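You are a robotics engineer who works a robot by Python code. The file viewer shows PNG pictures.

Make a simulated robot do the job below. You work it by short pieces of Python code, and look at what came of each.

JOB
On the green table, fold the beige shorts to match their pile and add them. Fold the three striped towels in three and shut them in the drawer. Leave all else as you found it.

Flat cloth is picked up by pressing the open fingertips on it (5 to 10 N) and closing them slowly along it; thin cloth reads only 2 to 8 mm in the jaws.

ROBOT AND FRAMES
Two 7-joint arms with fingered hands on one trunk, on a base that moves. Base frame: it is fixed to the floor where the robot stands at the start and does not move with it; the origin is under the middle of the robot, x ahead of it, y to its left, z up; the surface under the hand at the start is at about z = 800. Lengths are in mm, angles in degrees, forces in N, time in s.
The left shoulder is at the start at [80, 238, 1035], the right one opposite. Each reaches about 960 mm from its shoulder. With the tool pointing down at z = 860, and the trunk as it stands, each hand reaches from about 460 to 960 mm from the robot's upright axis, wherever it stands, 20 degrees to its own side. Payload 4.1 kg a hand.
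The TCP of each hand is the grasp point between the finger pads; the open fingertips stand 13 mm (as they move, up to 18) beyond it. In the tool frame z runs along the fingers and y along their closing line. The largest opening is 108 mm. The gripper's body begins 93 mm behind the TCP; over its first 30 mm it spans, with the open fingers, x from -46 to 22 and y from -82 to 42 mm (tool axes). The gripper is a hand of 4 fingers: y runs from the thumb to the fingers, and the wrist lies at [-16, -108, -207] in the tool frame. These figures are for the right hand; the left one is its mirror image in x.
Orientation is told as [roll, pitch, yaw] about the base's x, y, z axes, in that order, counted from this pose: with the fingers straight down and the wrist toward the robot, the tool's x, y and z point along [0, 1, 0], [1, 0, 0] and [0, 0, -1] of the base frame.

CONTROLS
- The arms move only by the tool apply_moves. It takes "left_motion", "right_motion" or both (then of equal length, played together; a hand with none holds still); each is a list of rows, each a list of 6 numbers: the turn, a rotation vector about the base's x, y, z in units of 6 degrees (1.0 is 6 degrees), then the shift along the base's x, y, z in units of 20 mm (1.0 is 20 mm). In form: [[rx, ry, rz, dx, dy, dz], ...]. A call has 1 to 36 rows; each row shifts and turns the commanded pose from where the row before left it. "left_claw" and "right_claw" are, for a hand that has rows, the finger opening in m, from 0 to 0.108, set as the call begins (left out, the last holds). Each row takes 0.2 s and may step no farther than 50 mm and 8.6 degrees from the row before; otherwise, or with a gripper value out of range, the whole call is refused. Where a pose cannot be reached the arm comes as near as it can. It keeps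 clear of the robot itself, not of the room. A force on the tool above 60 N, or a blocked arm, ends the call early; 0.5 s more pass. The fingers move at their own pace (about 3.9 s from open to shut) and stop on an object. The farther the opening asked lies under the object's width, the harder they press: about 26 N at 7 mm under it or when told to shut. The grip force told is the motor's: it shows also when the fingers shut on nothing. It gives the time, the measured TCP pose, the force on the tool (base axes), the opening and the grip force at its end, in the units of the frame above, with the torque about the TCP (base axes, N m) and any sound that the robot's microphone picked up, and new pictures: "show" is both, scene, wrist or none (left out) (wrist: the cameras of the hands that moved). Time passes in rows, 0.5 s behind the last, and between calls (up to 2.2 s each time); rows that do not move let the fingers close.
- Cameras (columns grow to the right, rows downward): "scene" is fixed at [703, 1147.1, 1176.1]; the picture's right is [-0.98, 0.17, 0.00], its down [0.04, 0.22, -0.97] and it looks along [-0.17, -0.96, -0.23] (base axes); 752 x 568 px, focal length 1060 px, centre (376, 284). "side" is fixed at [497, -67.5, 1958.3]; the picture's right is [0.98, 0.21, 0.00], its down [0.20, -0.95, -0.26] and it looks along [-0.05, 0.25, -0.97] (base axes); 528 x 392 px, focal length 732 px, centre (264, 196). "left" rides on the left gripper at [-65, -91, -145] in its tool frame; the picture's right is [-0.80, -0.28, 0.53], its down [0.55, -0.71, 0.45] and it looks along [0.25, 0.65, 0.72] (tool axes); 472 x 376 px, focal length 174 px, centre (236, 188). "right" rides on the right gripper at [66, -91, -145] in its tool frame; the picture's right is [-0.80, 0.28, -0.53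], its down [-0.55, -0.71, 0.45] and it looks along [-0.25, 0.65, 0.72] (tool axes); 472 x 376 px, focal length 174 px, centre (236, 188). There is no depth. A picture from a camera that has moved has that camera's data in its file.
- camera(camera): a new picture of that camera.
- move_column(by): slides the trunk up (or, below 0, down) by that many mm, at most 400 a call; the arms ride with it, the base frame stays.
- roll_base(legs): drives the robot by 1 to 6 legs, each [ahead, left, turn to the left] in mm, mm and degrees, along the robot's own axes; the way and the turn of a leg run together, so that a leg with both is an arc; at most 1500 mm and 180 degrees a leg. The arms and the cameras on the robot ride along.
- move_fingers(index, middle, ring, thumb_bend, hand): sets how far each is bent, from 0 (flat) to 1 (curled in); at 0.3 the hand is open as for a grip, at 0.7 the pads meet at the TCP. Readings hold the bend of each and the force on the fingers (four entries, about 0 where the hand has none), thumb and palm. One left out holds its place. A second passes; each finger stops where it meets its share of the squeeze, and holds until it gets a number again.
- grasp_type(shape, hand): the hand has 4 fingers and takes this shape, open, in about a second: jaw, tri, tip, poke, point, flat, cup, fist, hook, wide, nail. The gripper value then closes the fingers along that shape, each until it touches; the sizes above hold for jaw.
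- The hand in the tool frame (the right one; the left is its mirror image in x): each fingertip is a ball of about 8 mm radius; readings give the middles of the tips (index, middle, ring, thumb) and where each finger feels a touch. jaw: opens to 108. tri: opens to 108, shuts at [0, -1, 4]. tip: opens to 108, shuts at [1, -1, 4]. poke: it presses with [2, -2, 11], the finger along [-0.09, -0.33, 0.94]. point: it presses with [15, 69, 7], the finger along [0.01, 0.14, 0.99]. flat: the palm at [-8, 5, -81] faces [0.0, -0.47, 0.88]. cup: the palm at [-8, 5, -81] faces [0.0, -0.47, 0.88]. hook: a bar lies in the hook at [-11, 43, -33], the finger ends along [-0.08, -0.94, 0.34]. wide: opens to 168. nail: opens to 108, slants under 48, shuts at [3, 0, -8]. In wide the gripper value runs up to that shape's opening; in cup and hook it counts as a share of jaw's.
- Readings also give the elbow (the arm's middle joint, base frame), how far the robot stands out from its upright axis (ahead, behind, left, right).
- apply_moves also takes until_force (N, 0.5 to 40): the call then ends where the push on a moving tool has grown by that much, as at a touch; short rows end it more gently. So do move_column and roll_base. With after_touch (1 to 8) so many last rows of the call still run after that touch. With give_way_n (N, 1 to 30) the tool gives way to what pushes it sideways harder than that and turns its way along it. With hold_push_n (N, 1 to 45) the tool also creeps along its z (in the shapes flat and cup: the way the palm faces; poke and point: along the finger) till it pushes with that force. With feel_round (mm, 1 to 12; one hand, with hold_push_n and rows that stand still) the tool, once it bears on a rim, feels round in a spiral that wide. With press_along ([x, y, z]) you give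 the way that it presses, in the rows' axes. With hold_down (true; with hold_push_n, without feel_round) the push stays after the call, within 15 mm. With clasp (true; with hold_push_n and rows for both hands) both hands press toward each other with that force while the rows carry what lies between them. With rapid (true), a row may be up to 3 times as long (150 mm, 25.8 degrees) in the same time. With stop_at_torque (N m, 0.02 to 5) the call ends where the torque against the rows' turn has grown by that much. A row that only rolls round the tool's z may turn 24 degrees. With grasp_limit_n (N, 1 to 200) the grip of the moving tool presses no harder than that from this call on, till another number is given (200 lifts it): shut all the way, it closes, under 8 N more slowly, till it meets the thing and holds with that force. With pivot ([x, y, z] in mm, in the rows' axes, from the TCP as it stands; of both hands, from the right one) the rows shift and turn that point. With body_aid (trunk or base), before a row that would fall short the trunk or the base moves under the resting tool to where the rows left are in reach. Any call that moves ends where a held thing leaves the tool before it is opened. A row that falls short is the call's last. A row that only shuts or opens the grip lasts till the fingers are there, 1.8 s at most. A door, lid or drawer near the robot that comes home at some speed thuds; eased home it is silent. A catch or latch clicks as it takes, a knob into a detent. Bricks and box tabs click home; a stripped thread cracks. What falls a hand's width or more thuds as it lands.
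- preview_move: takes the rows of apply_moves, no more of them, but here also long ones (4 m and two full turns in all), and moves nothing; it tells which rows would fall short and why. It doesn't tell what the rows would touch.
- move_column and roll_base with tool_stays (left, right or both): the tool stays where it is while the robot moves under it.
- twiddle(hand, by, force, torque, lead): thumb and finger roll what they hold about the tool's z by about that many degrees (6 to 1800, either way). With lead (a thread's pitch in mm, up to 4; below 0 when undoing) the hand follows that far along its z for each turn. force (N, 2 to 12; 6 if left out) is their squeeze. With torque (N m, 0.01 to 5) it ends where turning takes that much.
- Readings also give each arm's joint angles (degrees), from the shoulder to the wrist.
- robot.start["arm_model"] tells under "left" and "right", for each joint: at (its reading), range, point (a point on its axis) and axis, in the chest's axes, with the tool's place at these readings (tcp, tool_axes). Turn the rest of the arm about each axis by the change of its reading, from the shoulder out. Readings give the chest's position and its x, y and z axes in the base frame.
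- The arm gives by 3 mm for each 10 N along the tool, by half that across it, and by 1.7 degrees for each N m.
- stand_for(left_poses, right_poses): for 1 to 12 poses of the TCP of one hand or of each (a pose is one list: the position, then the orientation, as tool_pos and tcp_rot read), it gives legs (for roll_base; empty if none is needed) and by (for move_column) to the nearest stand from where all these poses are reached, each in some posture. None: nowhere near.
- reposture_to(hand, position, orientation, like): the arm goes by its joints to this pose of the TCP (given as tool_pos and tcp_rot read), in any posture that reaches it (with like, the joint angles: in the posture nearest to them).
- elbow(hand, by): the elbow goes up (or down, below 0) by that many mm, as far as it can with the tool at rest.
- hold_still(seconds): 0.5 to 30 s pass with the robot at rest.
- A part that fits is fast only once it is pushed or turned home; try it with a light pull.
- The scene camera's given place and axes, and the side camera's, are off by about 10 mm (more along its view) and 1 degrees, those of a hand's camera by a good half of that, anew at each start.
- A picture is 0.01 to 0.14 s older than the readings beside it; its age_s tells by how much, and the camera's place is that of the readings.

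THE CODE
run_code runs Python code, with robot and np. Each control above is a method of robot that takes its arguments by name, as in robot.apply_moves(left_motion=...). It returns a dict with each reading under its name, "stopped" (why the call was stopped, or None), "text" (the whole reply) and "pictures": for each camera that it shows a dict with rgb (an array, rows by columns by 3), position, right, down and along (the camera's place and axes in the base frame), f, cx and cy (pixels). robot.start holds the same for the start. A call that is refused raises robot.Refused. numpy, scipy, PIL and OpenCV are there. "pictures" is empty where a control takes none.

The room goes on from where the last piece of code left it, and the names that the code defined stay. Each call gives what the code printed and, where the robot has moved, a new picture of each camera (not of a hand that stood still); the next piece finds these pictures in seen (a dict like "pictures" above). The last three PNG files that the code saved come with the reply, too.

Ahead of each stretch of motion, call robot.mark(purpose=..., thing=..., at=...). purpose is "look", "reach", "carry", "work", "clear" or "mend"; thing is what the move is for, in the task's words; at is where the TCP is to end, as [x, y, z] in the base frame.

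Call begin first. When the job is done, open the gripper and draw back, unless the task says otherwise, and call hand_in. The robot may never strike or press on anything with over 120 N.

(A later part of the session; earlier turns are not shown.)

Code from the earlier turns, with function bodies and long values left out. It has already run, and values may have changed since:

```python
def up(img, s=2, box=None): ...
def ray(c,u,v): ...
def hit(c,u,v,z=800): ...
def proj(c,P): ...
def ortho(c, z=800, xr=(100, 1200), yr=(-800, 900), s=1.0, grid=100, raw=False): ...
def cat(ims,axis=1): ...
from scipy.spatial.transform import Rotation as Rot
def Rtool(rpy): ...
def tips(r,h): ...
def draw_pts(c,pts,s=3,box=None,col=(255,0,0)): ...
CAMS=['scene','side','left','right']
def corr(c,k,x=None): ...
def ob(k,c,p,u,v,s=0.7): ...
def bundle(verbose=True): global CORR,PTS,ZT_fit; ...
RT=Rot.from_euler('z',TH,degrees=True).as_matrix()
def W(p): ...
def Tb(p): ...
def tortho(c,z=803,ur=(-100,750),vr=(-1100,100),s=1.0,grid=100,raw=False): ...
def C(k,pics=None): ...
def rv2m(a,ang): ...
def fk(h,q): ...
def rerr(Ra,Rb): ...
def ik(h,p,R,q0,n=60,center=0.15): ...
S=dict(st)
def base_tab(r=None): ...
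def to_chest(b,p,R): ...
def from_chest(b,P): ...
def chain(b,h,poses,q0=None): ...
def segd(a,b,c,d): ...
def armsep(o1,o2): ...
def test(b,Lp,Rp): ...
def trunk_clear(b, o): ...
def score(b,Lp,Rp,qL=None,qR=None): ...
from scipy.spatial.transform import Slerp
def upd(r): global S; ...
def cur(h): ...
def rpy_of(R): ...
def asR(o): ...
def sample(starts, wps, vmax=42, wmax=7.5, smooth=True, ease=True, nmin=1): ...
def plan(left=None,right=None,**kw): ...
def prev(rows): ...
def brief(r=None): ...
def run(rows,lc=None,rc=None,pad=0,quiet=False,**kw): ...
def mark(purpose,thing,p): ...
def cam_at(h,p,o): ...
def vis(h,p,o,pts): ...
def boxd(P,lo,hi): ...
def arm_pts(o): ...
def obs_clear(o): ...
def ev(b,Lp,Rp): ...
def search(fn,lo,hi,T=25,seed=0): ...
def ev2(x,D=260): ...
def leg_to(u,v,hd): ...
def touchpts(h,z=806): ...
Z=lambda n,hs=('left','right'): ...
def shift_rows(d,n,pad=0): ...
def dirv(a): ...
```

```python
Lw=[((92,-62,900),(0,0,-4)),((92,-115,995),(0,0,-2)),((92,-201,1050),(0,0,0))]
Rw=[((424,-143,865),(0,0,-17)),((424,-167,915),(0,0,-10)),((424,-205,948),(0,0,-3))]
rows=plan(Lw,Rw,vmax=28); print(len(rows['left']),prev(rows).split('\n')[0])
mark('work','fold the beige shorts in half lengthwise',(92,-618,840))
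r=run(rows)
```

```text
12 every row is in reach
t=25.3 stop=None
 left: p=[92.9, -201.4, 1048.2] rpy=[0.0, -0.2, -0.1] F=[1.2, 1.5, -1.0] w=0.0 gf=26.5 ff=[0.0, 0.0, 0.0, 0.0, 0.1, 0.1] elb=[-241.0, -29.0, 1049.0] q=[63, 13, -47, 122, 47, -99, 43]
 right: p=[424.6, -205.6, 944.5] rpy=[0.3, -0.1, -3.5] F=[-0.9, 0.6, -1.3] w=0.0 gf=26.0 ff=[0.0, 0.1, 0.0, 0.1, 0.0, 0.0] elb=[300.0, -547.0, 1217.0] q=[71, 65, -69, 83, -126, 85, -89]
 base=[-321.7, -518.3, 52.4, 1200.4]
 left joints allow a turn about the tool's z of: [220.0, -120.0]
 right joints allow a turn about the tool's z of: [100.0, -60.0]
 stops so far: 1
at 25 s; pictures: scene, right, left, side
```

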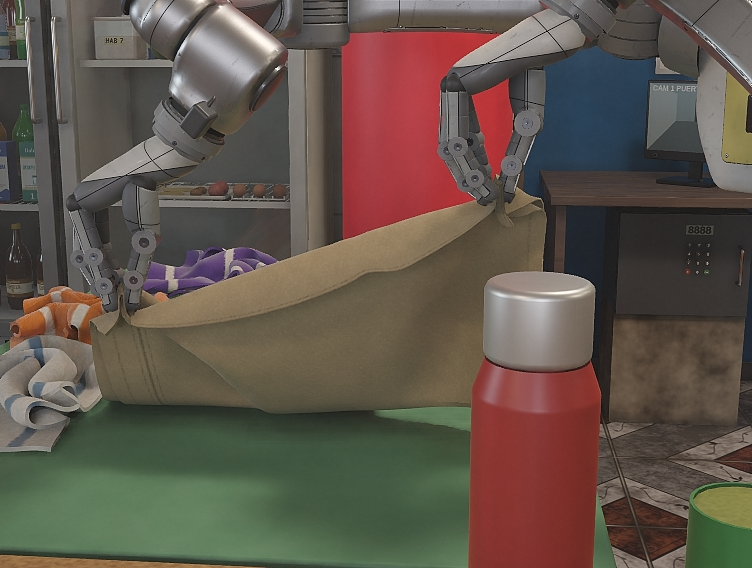

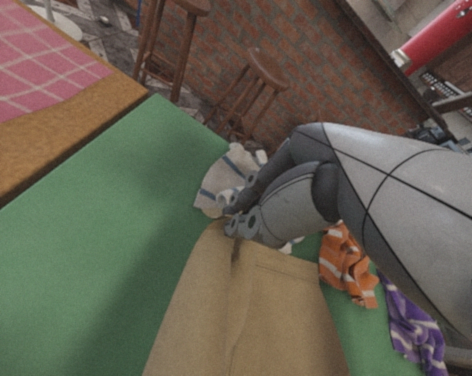

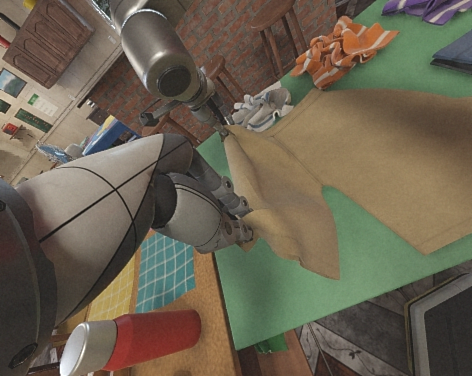

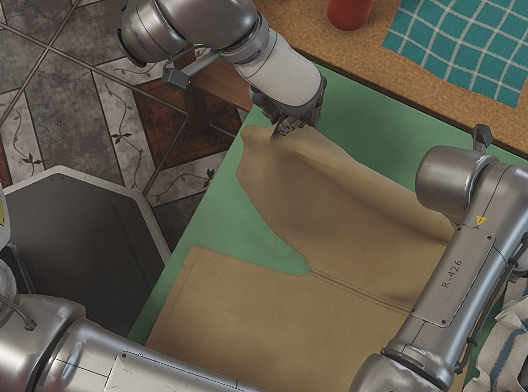

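```python
b=base_tab(); l=leg_to(b[0]-4,b[1]-250,b[2]); print(l)
r=upd(robot.roll_base(legs=[l])); brief(r)
def predict(h,wps,n=6):
    b=base_tab(); q=np.array(S[h+'_joint angles']); p0,R0_=cur(h); out=[]
    for p,o in wps:
        R1=R0_ if o is None else asR(o); sl=Slerp([0,1],Rot.from_matrix([R0_,R1]))
        for t in np.linspace(0,1,n+1)[1:]:
            pp=p0+(np.array(p)-p0)*t; pc,Rc=to_chest(b,pp,sl(t).as_matrix()); q,e,pts=ik(h,pc,Rc,q,n=20,center=0.03)
        o_=(q.copy(),e,from_chest(b,pts),np.array(p,float)); out.append(o_)
        print(h,p,'err',round(e),'elbow',o_[2][3].round(),'wrist',o_[2][5].round(),'obs',round(obs_clear(o_)),'q',q.round())
        p0,R0_=np.array(p,float),R1
    return out
_=predict('right',[((424,-528,840),(10,0,15))]); _=predict('left',[((92,-615,840),(20,0,5))])
```

```text
[-200.5, -149.4, 0.0]
t=30.5 stop=None
 left: p=[89.6, -448.3, 1047.7] rpy=[-0.1, -0.2, -0.2] F=[2.4, 1.3, 0.5] w=0.0 gf=26.2 ff=[0.0, 0.1, 0.0, 0.0, 0.0, 0.1] elb=[-244.0, -277.0, 1048.0] q=[63, 13, -47, 122, 47, -99, 42]
 right: p=[420.8, -452.0, 944.1] rpy=[-0.2, 0.0, -3.0] F=[-2.2, -0.5, -0.7] w=0.0 gf=26.3 ff=[0.0, 0.0, 0.0, 0.1, 0.0, 0.0] elb=[297.0, -792.0, 1217.0] q=[71, 65, -69, 82, -126, 85, -90]
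 base=[-325.5, -765.4, 52.2, 1200.4]
 stops so far: 1
right (424, -528, 840) err 0 elbow [ 293. -899. 1196.] wrist [ 333. -606. 1041.] obs 136 q [  57.   77.  -74.   91. -130.   50.  -93.]
left (92, -615, 840) err 0 elbow [-179. -387. 1005.] wrist [ -11. -680. 1040.] obs 355 q [ 62.  -6. -92. 107.  16. -99.  67.]
at 31 s; pictures: scene, right, left, side
```

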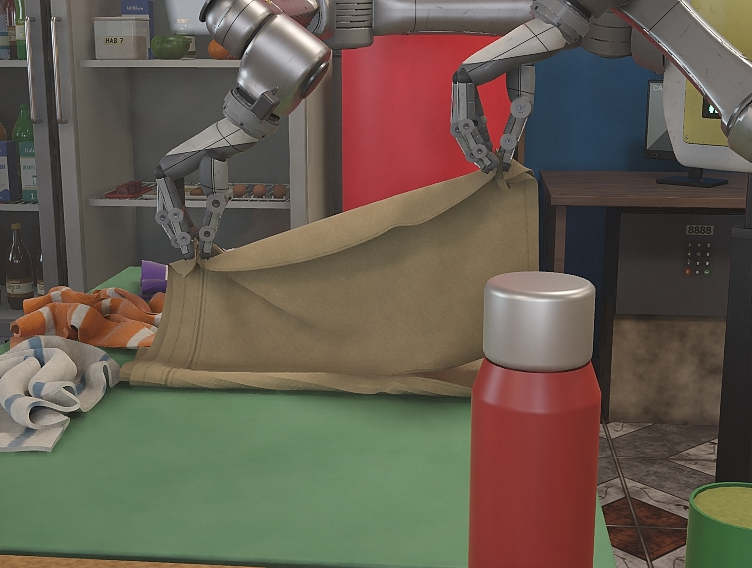

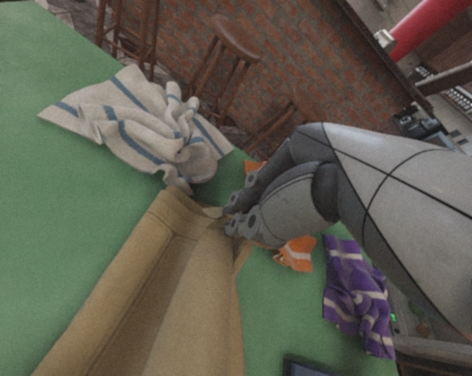

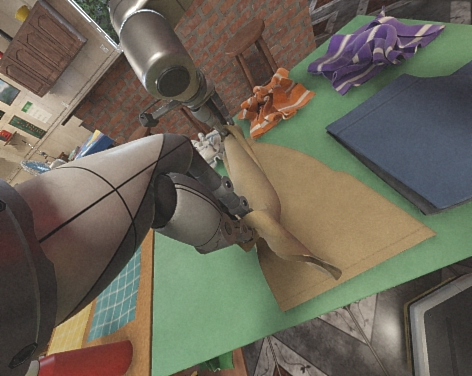

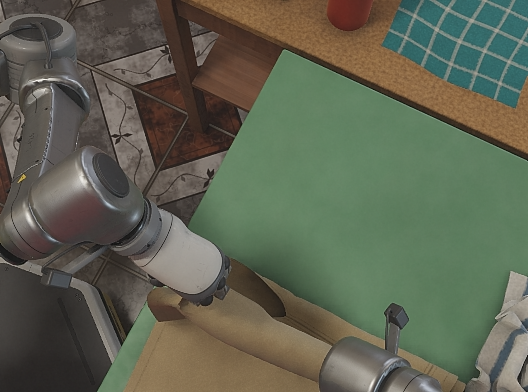

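```python
P2=dict(seen)
cat([tortho(C('left'),z=802,ur=(-100,720),vr=(-1080,-250),s=1.0),tortho(C('left'),z=826,ur=(0,400),vr=(-1020,-620),s=1.5,grid=50)]).save('a.png')
cat([tortho(C('right'),z=802,ur=(200,720),vr=(-700,-100),s=1.2),up(seen['left']['rgb'],4,(300,50,472,240))]).save('b.png')
```

```text
at 31 s; pictures: a.png, b.png
```

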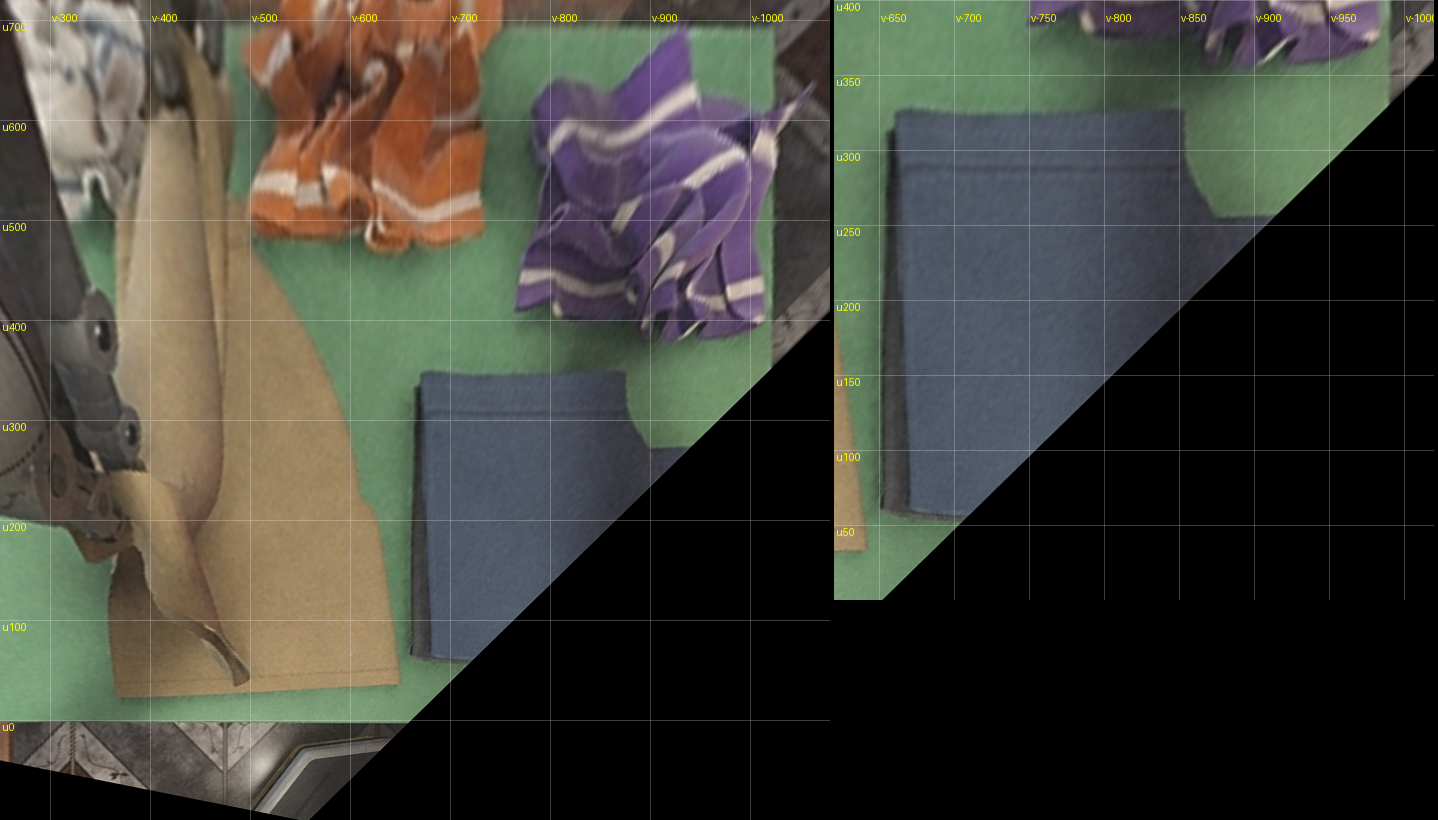

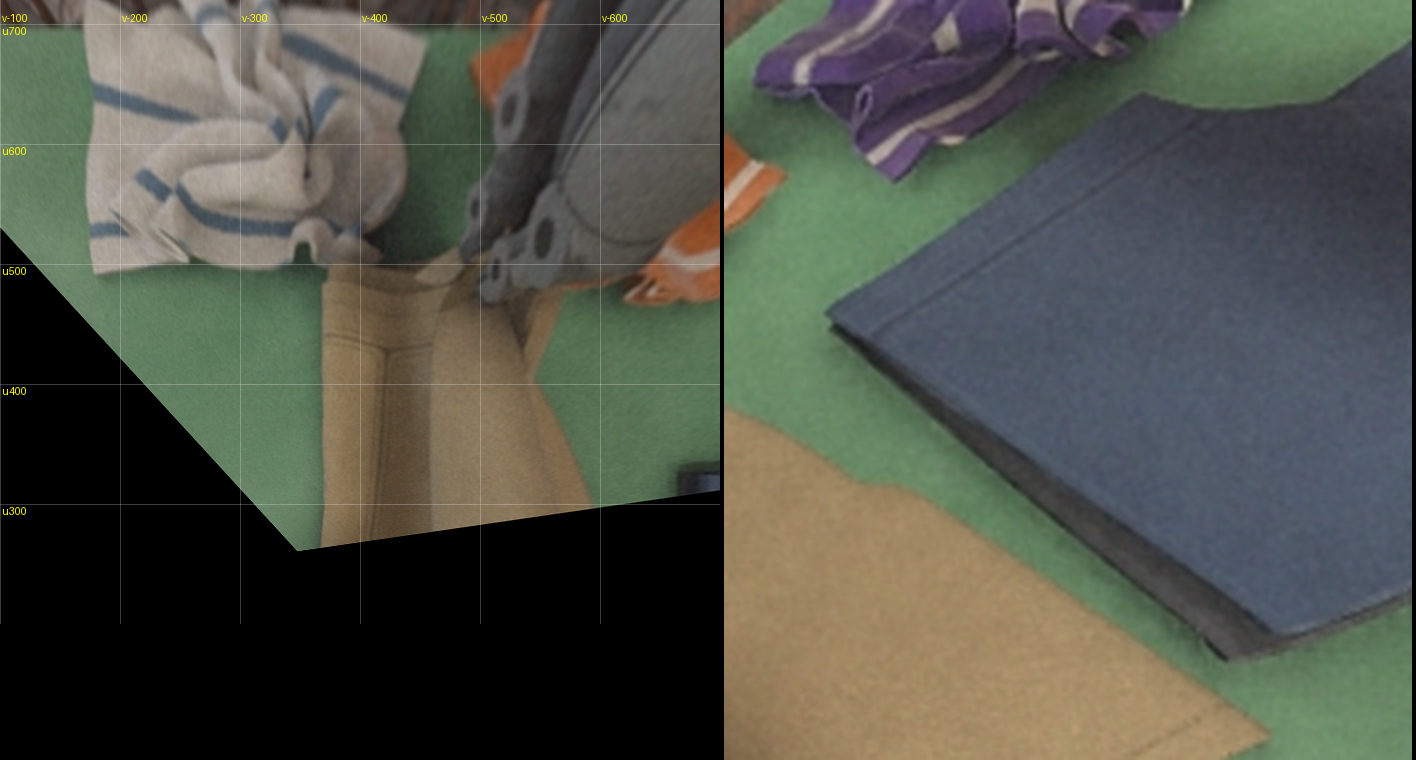

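```python
Lw=[((94,-398,1104),(0,0,0)),((97,-335,1086),(0,0,2))]
Rw=[((425,-388,1004),(0,0,0)),((430,-312,984),(0,0,2))]
rows=plan(Lw,Rw,vmax=18); print(len(rows['left']),prev(rows).split('\n')[0])
mark('mend','bring the fold of the beige shorts back to the centre seam',(430,-312,984))
r=run(rows)
```

```text
12 every row is in reach
t=34.9 stop=None
 left: p=[96.6, -335.4, 1086.2] rpy=[-0.2, 0.1, 2.0] F=[3.1, 0.5, 0.4] w=0.0 gf=25.7 ff=[0.1, 0.0, 0.1, 0.1, 0.0, 0.0] elb=[-279.0, -232.0, 1096.0] q=[67, 23, -40, 112, 57, -94, 33]
 right: p=[430.4, -312.5, 983.9] rpy=[0.2, -0.2, 2.2] F=[-1.0, -0.1, -0.5] w=0.0 gf=26.6 ff=[0.0, 0.0, 0.0, 0.1, 0.0, 0.0] elb=[258.0, -664.0, 1222.0] q=[81, 46, -68, 54, -127, 82, -104]
 base=[-325.5, -765.3, 52.2, 1200.1]
 left joints allow a turn about the tool's z of: [190.0, -150.0]
 right joints allow a turn about the tool's z of: [40.0, -50.0]
 stops so far: 1
at 35 s; pictures: scene, right, left, side
```

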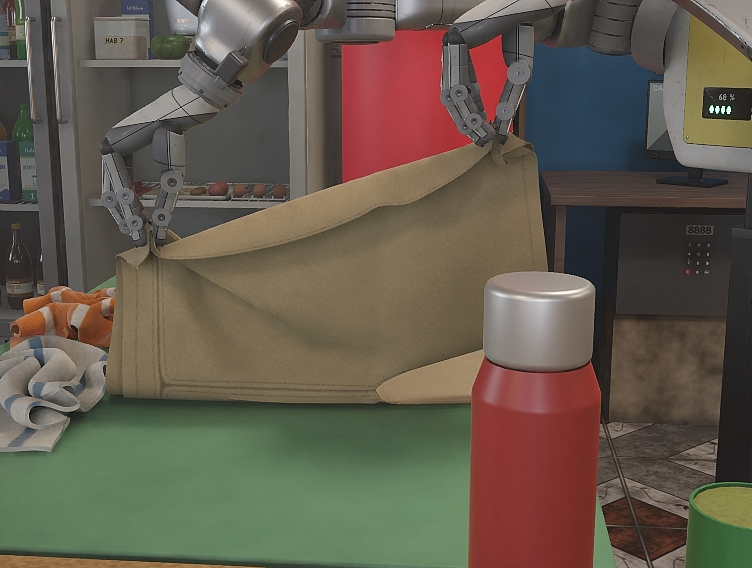

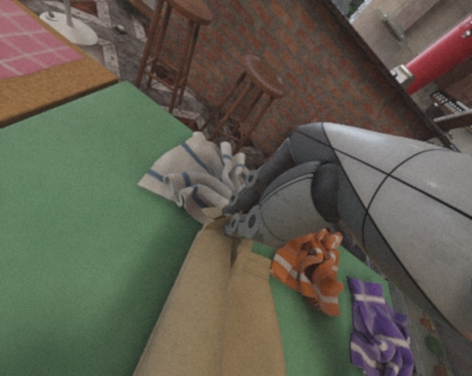

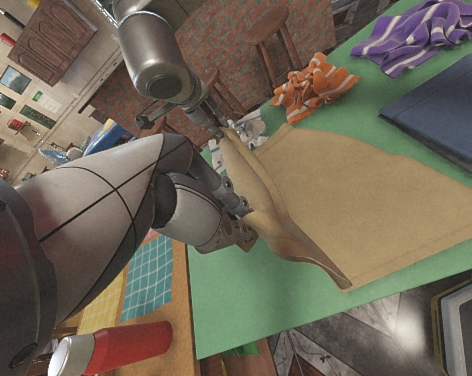

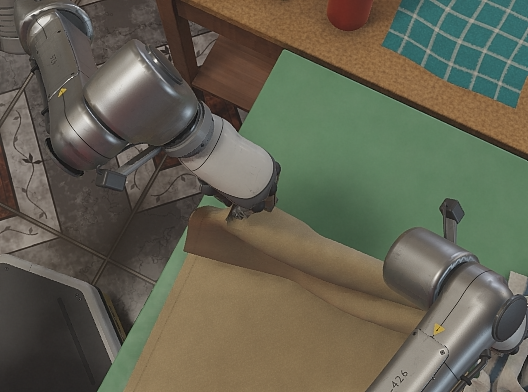

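```python
Lw=[((101,-410,1012),(3,0,3)),((105,-488,936),(10,0,5)),((110,-592,836),(20,0,8))]
Rw=[((431,-387,910),(5,0,9)),((433,-462,838),(14,0,18)),((433,-472,832),(18,0,20))]
rows=plan(Lw,Rw,vmax=20); print(len(rows['left']),prev(rows).split('\n')[0])
o=predict('right',Rw)
if min(obs_clear(x) for x in o)>95:
    mark('work','fold the beige shorts in half lengthwise',(110,-592,836))
    r=run(rows)
    cat([tortho(C('left'),z=806,ur=(-50,600),vr=(-750,-250),s=1.0),tortho(C('right'),z=806,ur=(-50,600),vr=(-750,-250),s=1.0),tortho(C('side'),z=806,ur=(-50,600),vr=(-750,-250),s=1.0)]).save('a.png')
```

```text
22 every row is in reach
right (431, -387, 910) err 0 elbow [ 289. -755. 1208.] wrist [ 329. -438. 1115.] obs 213 q [  73.   59.  -77.   71. -123.   66.  -97.]
right (433, -462, 838) err 0 elbow [ 298. -848. 1189.] wrist [ 350. -558. 1035.] obs 187 q [  62.   70.  -79.   81. -125.   43.  -96.]
right (433, -472, 832) err 0 elbow [ 297. -867. 1188.] wrist [ 358. -584. 1024.] obs 168 q [  60.   73.  -79.   82. -123.   36.  -97.]
t=41.5 stop=None
 left: p=[110.0, -591.9, 836.2] rpy=[20.1, -0.1, 8.0] F=[1.9, 1.3, -1.2] w=0.0 gf=26.5 ff=[0.1, 0.0, 0.1, 0.0, 0.0, 0.0] elb=[-167.0, -371.0, 1037.0] q=[68, -4, -94, 105, 21, -96, 73]
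 right: p=[432.8, -471.6, 832.6] rpy=[17.5, 0.0, 19.7] F=[-0.3, -0.4, 0.3] w=0.0 gf=25.8 ff=[0.0, 0.0, 0.1, 0.0, 0.0, 0.0] elb=[294.0, -881.0, 1166.0] q=[53, 72, -67, 84, -126, 41, -100]
 base=[-325.5, -765.3, 52.2, 1200.9]
 left joints allow a turn about the tool's z of: [120.0, -30.0]
 right joints allow a turn about the tool's z of: [130.0, -20.0]
 stops so far: 1
at 42 s; pictures: scene, right, left, side, a.png
```

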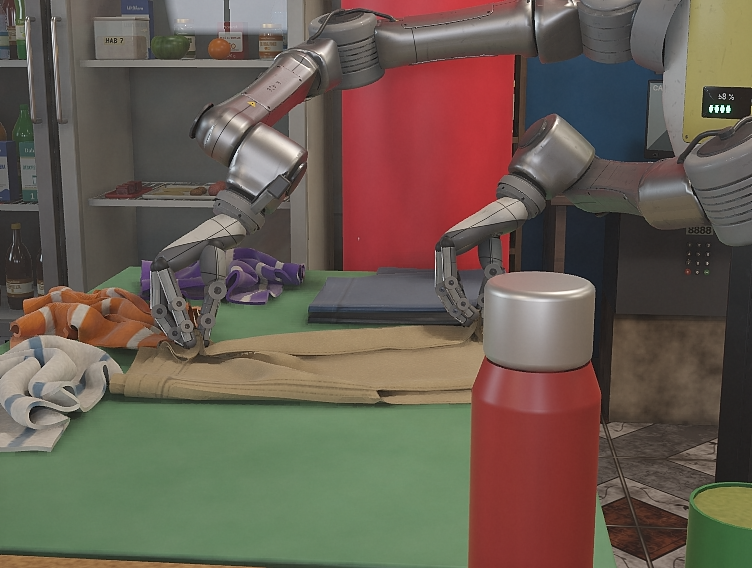

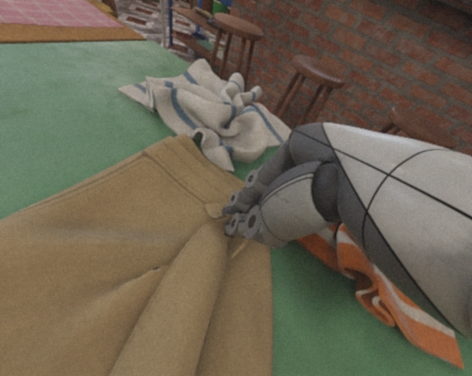

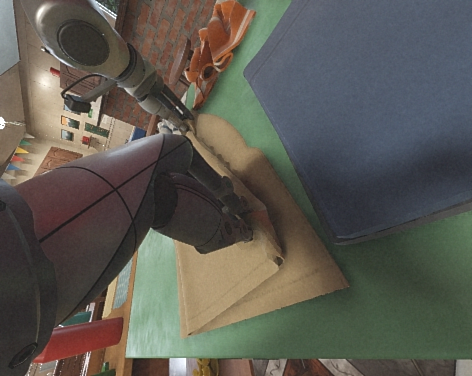

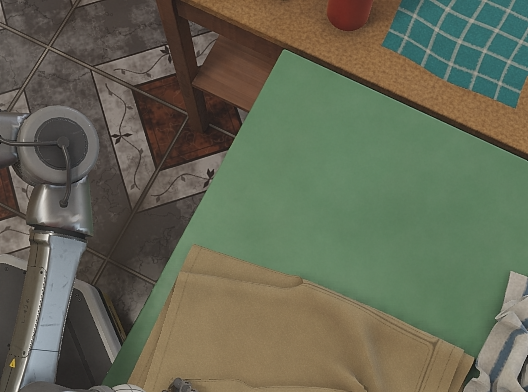

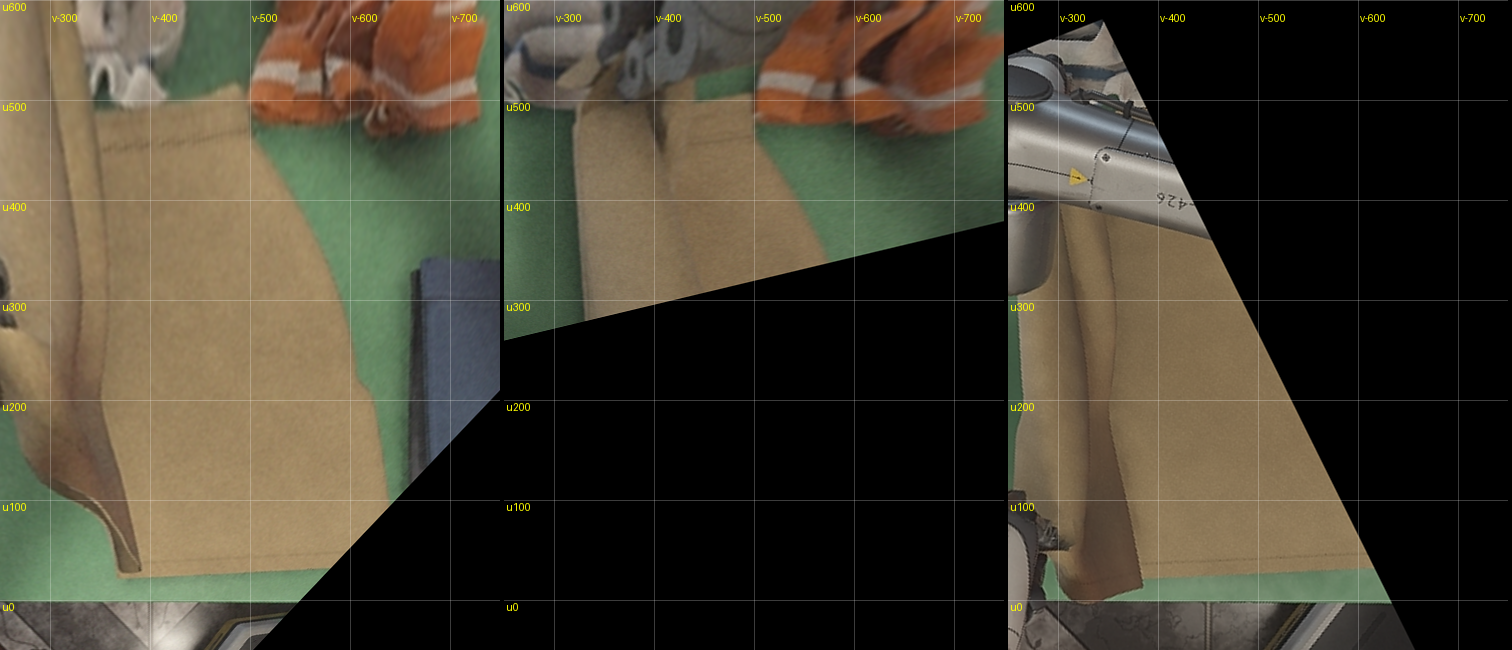

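```python
def snap(*ks):
    return {k:corr(robot.camera(camera=k)['pictures'][k],k) for k in (ks or CAMS)}
brief(S)
cat([tortho(C('left'),z=806,ur=(-50,550),vr=(-720,-280),s=1.1),tortho(C('right'),z=806,ur=(-50,550),vr=(-720,-280),s=1.1),tortho(C('side'),z=806,ur=(-50,550),vr=(-720,-280),s=1.1)]).save('a.png')
up(seen['scene']['rgb'],3.8,(100,290,500,420)).save('b.png')
```

```text
t=41.5 stop=None
 left: p=[110.0, -591.9, 836.2] rpy=[20.1, -0.1, 8.0] F=[1.9, 1.3, -1.2] w=0.0 gf=26.5 ff=[0.1, 0.0, 0.1, 0.0, 0.0, 0.0] elb=[-167.0, -371.0, 1037.0] q=[68, -4, -94, 105, 21, -96, 73]
 right: p=[432.8, -471.6, 832.6] rpy=[17.5, 0.0, 19.7] F=[-0.3, -0.4, 0.3] w=0.0 gf=25.8 ff=[0.0, 0.0, 0.1, 0.0, 0.0, 0.0] elb=[294.0, -881.0, 1166.0] q=[53, 72, -67, 84, -126, 41, -100]
 base=[-325.5, -765.3, 52.2, 1200.9]
 left joints allow a turn about the tool's z of: [120.0, -30.0]
 right joints allow a turn about the tool's z of: [130.0, -20.0]
 stops so far: 1
at 42 s; pictures: a.png, b.png
```

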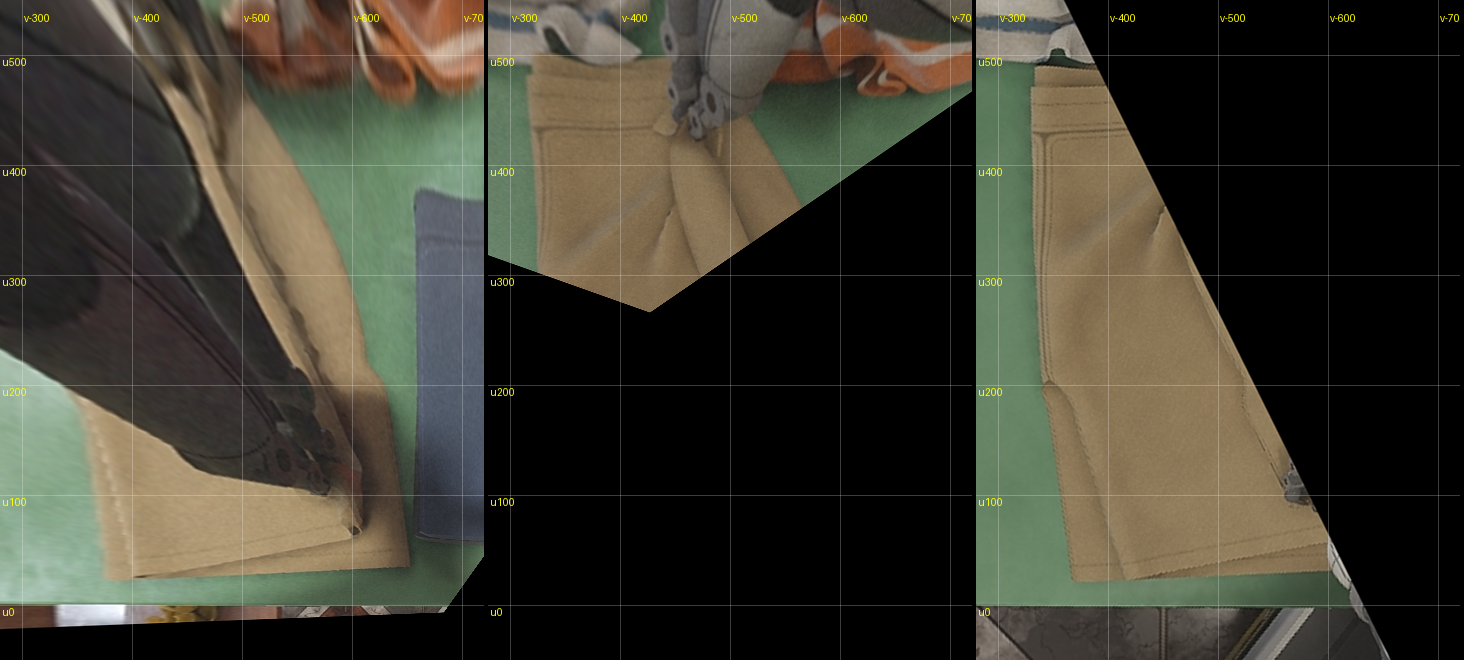

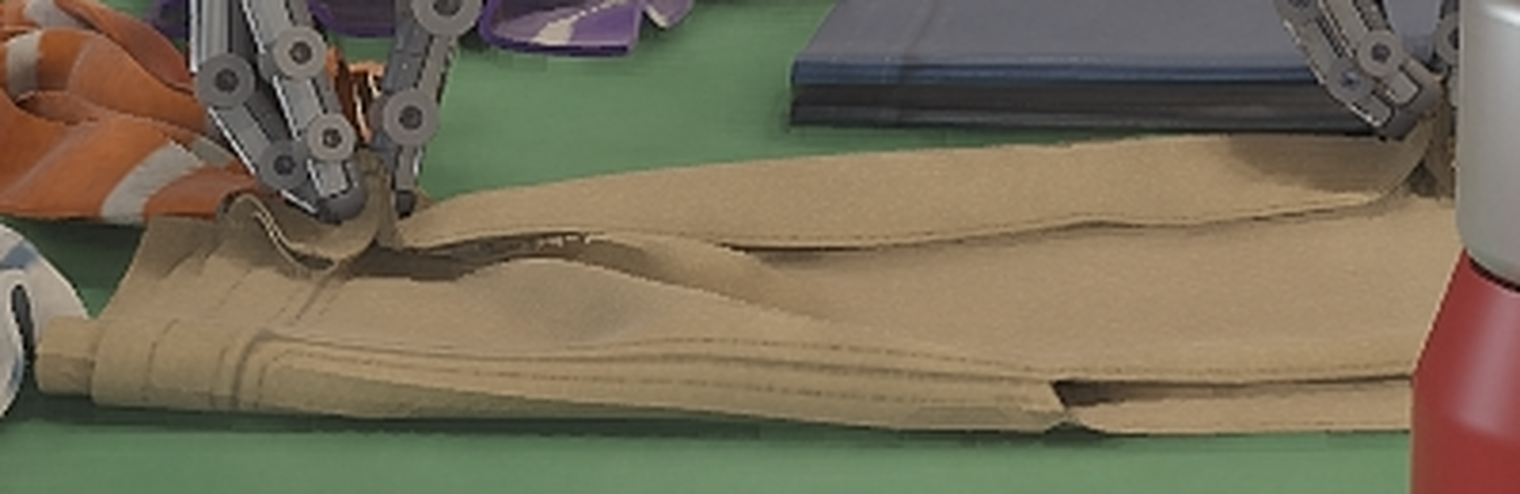

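```python
mark('clear','let go of the beige shorts',(150,-560,950))
r=run(Z(6),lc=56,rc=56,quiet=True)
Lw=[((110,-605,870),(15,0,6)),((130,-520,960),(0,0,0))]
Rw=[((433,-484,865),(12,0,18)),((400,-480,960),(0,0,10))]
o=predict('right',Rw)
r=run(plan(Lw,Rw,vmax=30))
N=snap()
cat([tortho(N['left'],z=808,ur=(-50,550),vr=(-720,-280),s=1.1),tortho(N['right'],z=808,ur=(-50,550),vr=(-720,-280),s=1.1),tortho(N['side'],z=808,ur=(-50,550),vr=(-720,-280),s=1.1)]).save('a.png')
up(N['scene']['rgb'],3.8,(100,290,500,420)).save('b.png')
```

```text
right (433, -484, 865) err 0 elbow [ 296. -877. 1191.] wrist [ 348. -574. 1064.] obs 158 q [  58.   74.  -70.   86. -125.   49. -101.]
right (400, -480, 960) err 0 elbow [ 297. -838. 1246.] wrist [ 296. -515. 1167.] obs 197 q [  73.   73.  -74.   92. -122.   76.  -96.]
t=45.9 stop=None
 left: p=[131.0, -520.2, 959.6] rpy=[0.4, 0.0, 0.2] F=[0.4, -1.9, -0.2] w=56.0 gf=0.0 ff=[0.1, 0.1, 0.0, 0.0, 0.0, 0.0] elb=[-217.0, -265.0, 1119.0] q=[75, 16, -75, 116, 43, -76, 63]
 right: p=[399.8, -480.4, 960.3] rpy=[0.2, 0.1, 10.1] F=[0.0, 0.2, -0.3] w=56.8 gf=0.0 ff=[0.1, 0.0, 0.0, 0.1, 0.0, 0.0] elb=[299.0, -845.0, 1234.0] q=[70, 73, -68, 94, -124, 79, -97]
 base=[-325.5, -765.3, 52.2, 1199.9]
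 left joints allow a turn about the tool's z of: [130.0, -110.0]
 right joints allow a turn about the tool's z of: [300.0, -50.0]
 stops so far: 1
at 46 s; pictures: scene, right, left, side, a.png, b.png
```

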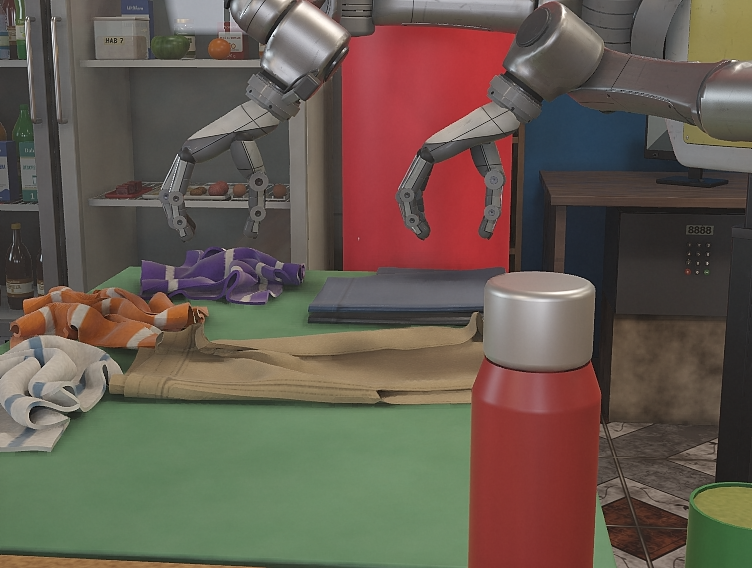

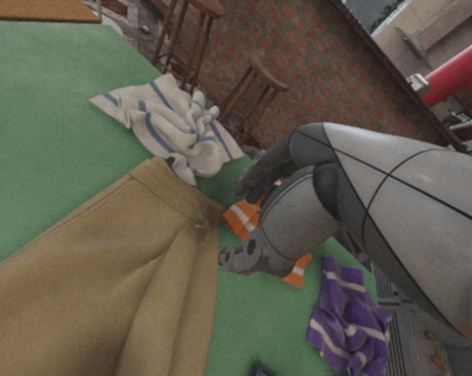

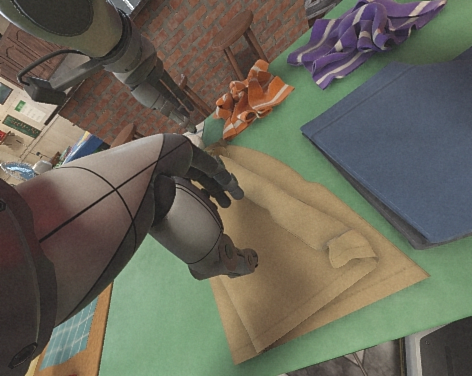

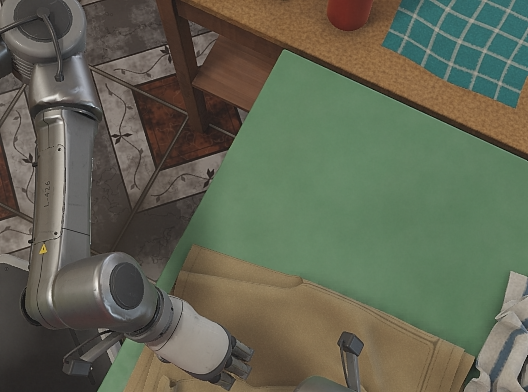

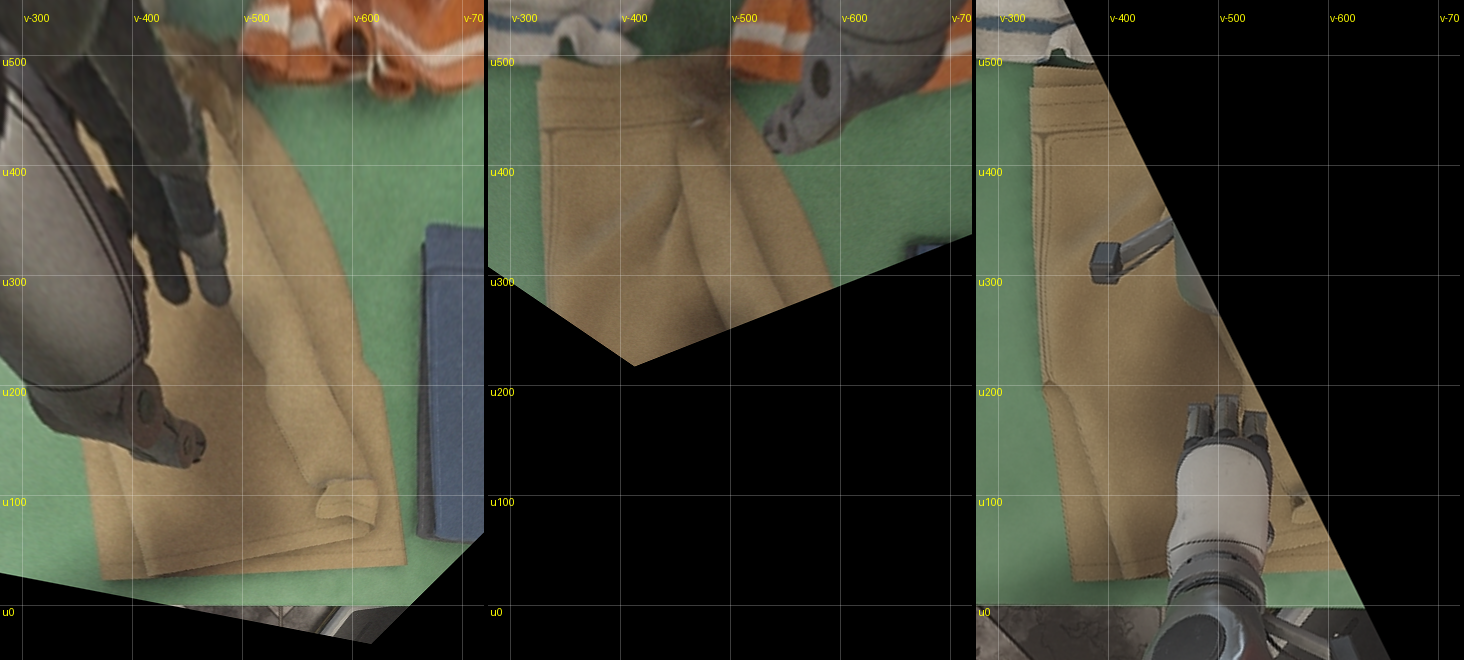

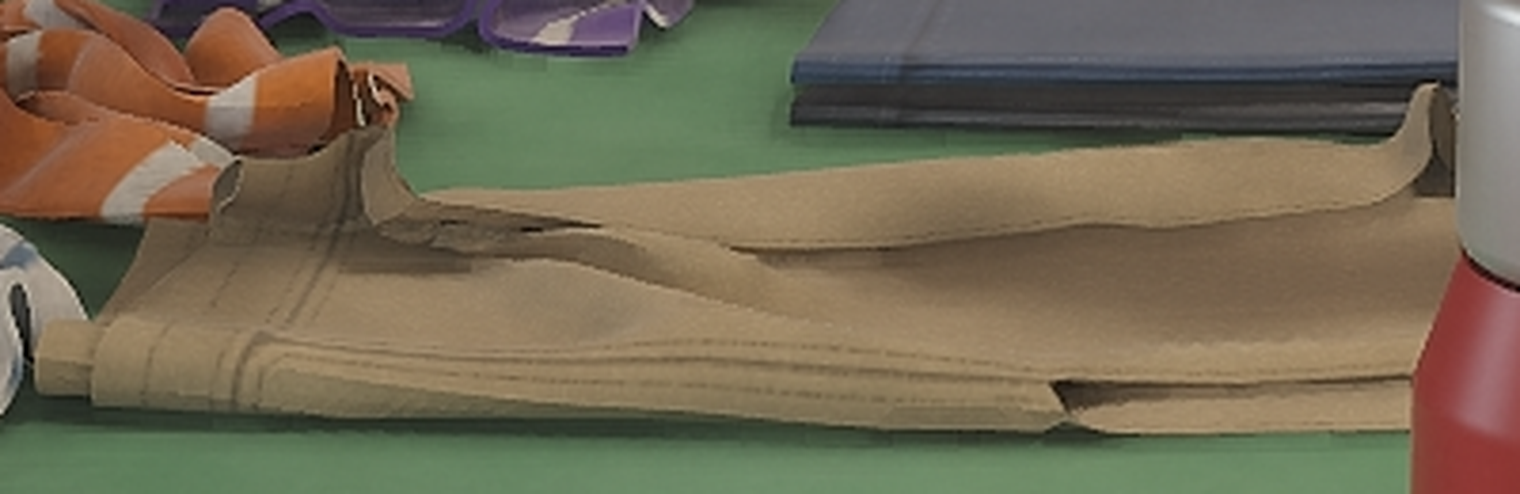

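```python
Lw=[((160,-495,870),(0,0,21)),((160,-498,821),(0,0,21))]
Rw=[((395,-418,870),(0,0,21)),((395,-415,821),(0,0,21))]
Lw2=[((158,-600,821),None),((152,-632,823),None),((150,-665,850),None),((150,-660,930),(0,0,10))]
Rw2=[((396,-510,821),None),((397,-545,822),None),((397,-560,845),None),((390,-520,930),(0,0,15))]
rows=plan(Lw+Lw2,Rw+Rw2,vmax=25); print(prev(rows).split('\n')[0])
o=predict('right',Rw+Rw2)
```

```text
every row is in reach
right (395, -418, 870) err 0 elbow [ 294. -785. 1192.] wrist [ 300. -472. 1077.] obs 207 q [  69.   62.  -76.   81. -127.   64. -103.]
right (395, -415, 821) err 0 elbow [ 290. -767. 1177.] wrist [ 300. -469. 1028.] obs 210 q [  68.   59.  -82.   78. -129.   59.  -99.]
right (396, -510, 821) err 0 elbow [ 298. -847. 1204.] wrist [ 301. -564. 1028.] obs 188 q [  66.   71.  -85.   92. -131.   56.  -94.]
right (397, -545, 822) err 0 elbow [ 297. -877. 1214.] wrist [ 302. -599. 1029.] obs 158 q [  65.   76.  -86.   96. -132.   54.  -93.]
right (397, -560, 845) err 0 elbow [ 294. -896. 1229.] wrist [ 302. -614. 1052.] obs 139 q [  65.   80.  -85.   99. -131.   55.  -95.]
right (390, -520, 930) err 0 elbow [ 294. -873. 1259.] wrist [ 290. -564. 1137.] obs 162 q [  74.   78.  -82.   99. -123.   67.  -95.]
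at 46 s; pictures: scene, side
```

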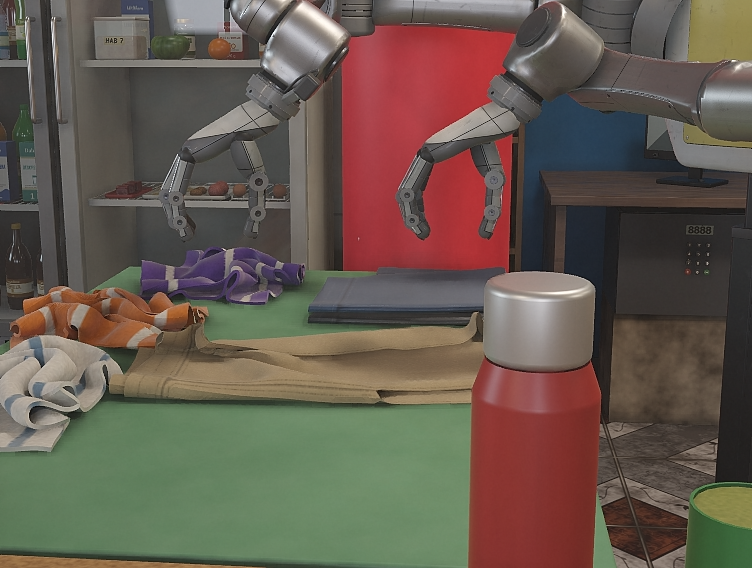

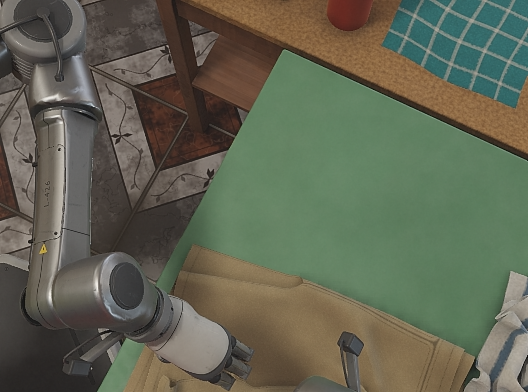

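```python
mark('mend','brush the turned-back strip of the beige shorts open',(158,-600,821))
r=run(plan(Lw,Rw,vmax=22),lc=108,rc=108,pad=2,quiet=True)
print(S['left_wrist_force'],S['right_wrist_force'],S['left_grip_width'])
r=run(plan([((158,-595,821),None)],[((396,-512,821),None)],vmax=12))
N=snap('scene')
up(N['scene']['rgb'],3.8,(100,290,500,420)).save('b.png')
```

```text
[1.2, -0.6, 2.7] [0.3, -0.4, 1.0] 104.0
t=50.8 stop=None
 left: p=[158.3, -594.6, 821.6] rpy=[-0.1, 0.0, 20.7] F=[0.4, 1.1, -0.9] w=104.0 gf=0.1 ff=[0.0, 0.1, 0.1, 0.0, 0.1, 0.0] elb=[-174.0, -359.0, 1037.0] q=[67, -2, -90, 98, 25, -82, 88]
 right: p=[396.5, -512.0, 821.2] rpy=[-0.1, -0.3, 21.0] F=[-0.0, 1.2, 1.3] w=105.6 gf=0.0 ff=[0.1, 0.1, 0.0, 0.0, 0.1, 0.1] elb=[296.0, -867.0, 1178.0] q=[58, 72, -73, 94, -134, 61, -98]
 base=[-325.5, -765.3, 52.2, 1200.3]
 left joints allow a turn about the tool's z of: [70.0, -40.0]
 right joints allow a turn about the tool's z of: [310.0, -40.0]
 stops so far: 1
at 51 s; pictures: scene, right, left, side, b.png
```

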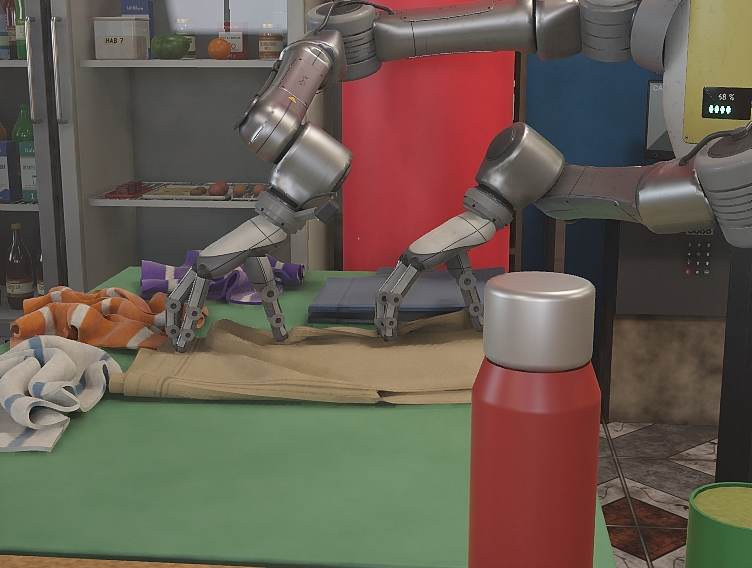

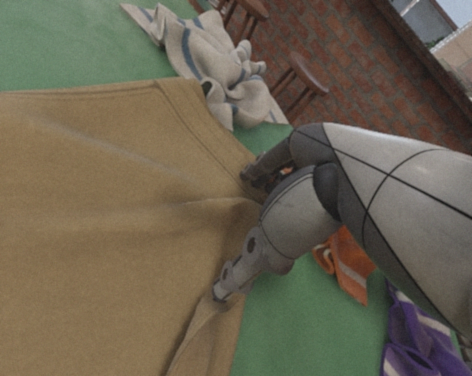

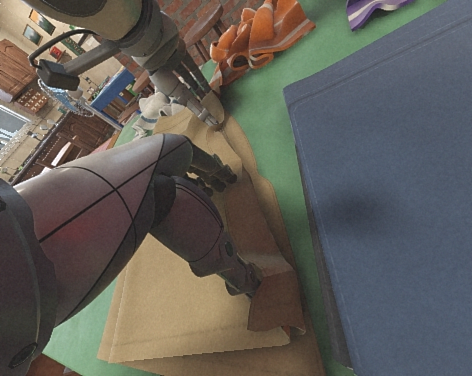

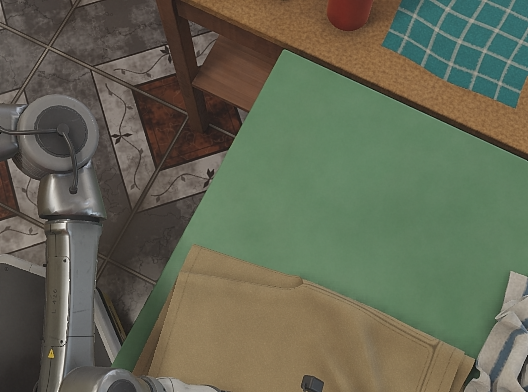

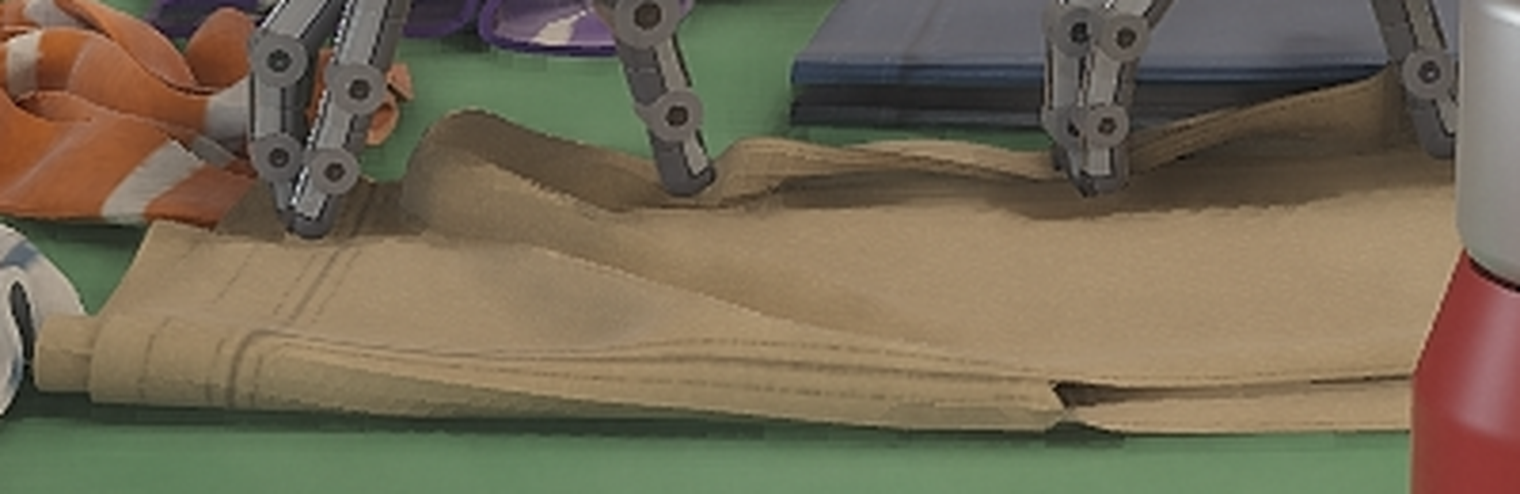

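```python
Lw2=[((140,-622,820),None),((128,-638,824),None),((120,-672,852),None),((130,-620,940),(0,0,10))]
Rw2=[((406,-540,820),None),((414,-562,821),None),((416,-572,848),None),((390,-500,950),(0,0,12))]
rows=plan(Lw2,Rw2,vmax=14); tx=prev(rows).split('\n')[0]; print(tx)
o=predict('right',Rw2)
if 'short' not in tx and min(obs_clear(x) for x in o)>100:
    r=run(rows)
    N=snap()
    cat([tortho(N['left'],z=808,ur=(-50,550),vr=(-720,-280),s=1.1),tortho(N['right'],z=808,ur=(-50,550),vr=(-720,-280),s=1.1)]).save('a.png')
    up(N['scene']['rgb'],3.8,(100,290,500,420)).save('b.png')
```

```text
every row is in reach
right (406, -540, 820) err 0 elbow [ 295. -885. 1189.] wrist [ 310. -594. 1026.] obs 150 q [  57.   75.  -76.   94. -133.   56.  -98.]
right (414, -562, 821) err 0 elbow [ 293. -901. 1199.] wrist [ 318. -616. 1027.] obs 134 q [  57.   78.  -77.   95. -133.   54.  -98.]
right (416, -572, 848) err 0 elbow [ 291. -915. 1219.] wrist [ 320. -626. 1054.] obs 120 q [  59.   81.  -78.   97. -130.   54. -100.]
right (390, -500, 950) err 0 elbow [ 296. -858. 1250.] wrist [ 288. -538. 1157.] obs 177 q [  73.   76.  -76.   97. -123.   74.  -95.]
t=55.6 stop=None
 left: p=[129.7, -620.4, 940.2] rpy=[-0.1, 0.2, 10.2] F=[1.8, -1.7, 0.0] w=104.4 gf=0.2 ff=[0.0, 0.0, 0.1, 0.0, 0.0, 0.1] elb=[-141.0, -329.0, 1218.0] q=[95, 6, -92, 115, 43, -73, 99]
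 right: p=[389.5, -499.5, 949.9] rpy=[0.0, 0.3, 12.2] F=[-0.2, 1.1, -1.1] w=105.6 gf=0.0 ff=[0.0, 0.0, 0.0, 0.0, 0.0, 0.0] elb=[298.0, -864.0, 1233.0] q=[68, 76, -68, 98, -124, 77, -97]
 base=[-325.5, -765.3, 52.2, 1198.6]
 left joints allow a turn about the tool's z of: [60.0, -50.0]
 right joints allow a turn about the tool's z of: [300.0, -50.0]
 stops so far: 1
at 56 s; pictures: scene, right, left, side, a.png, b.png
```

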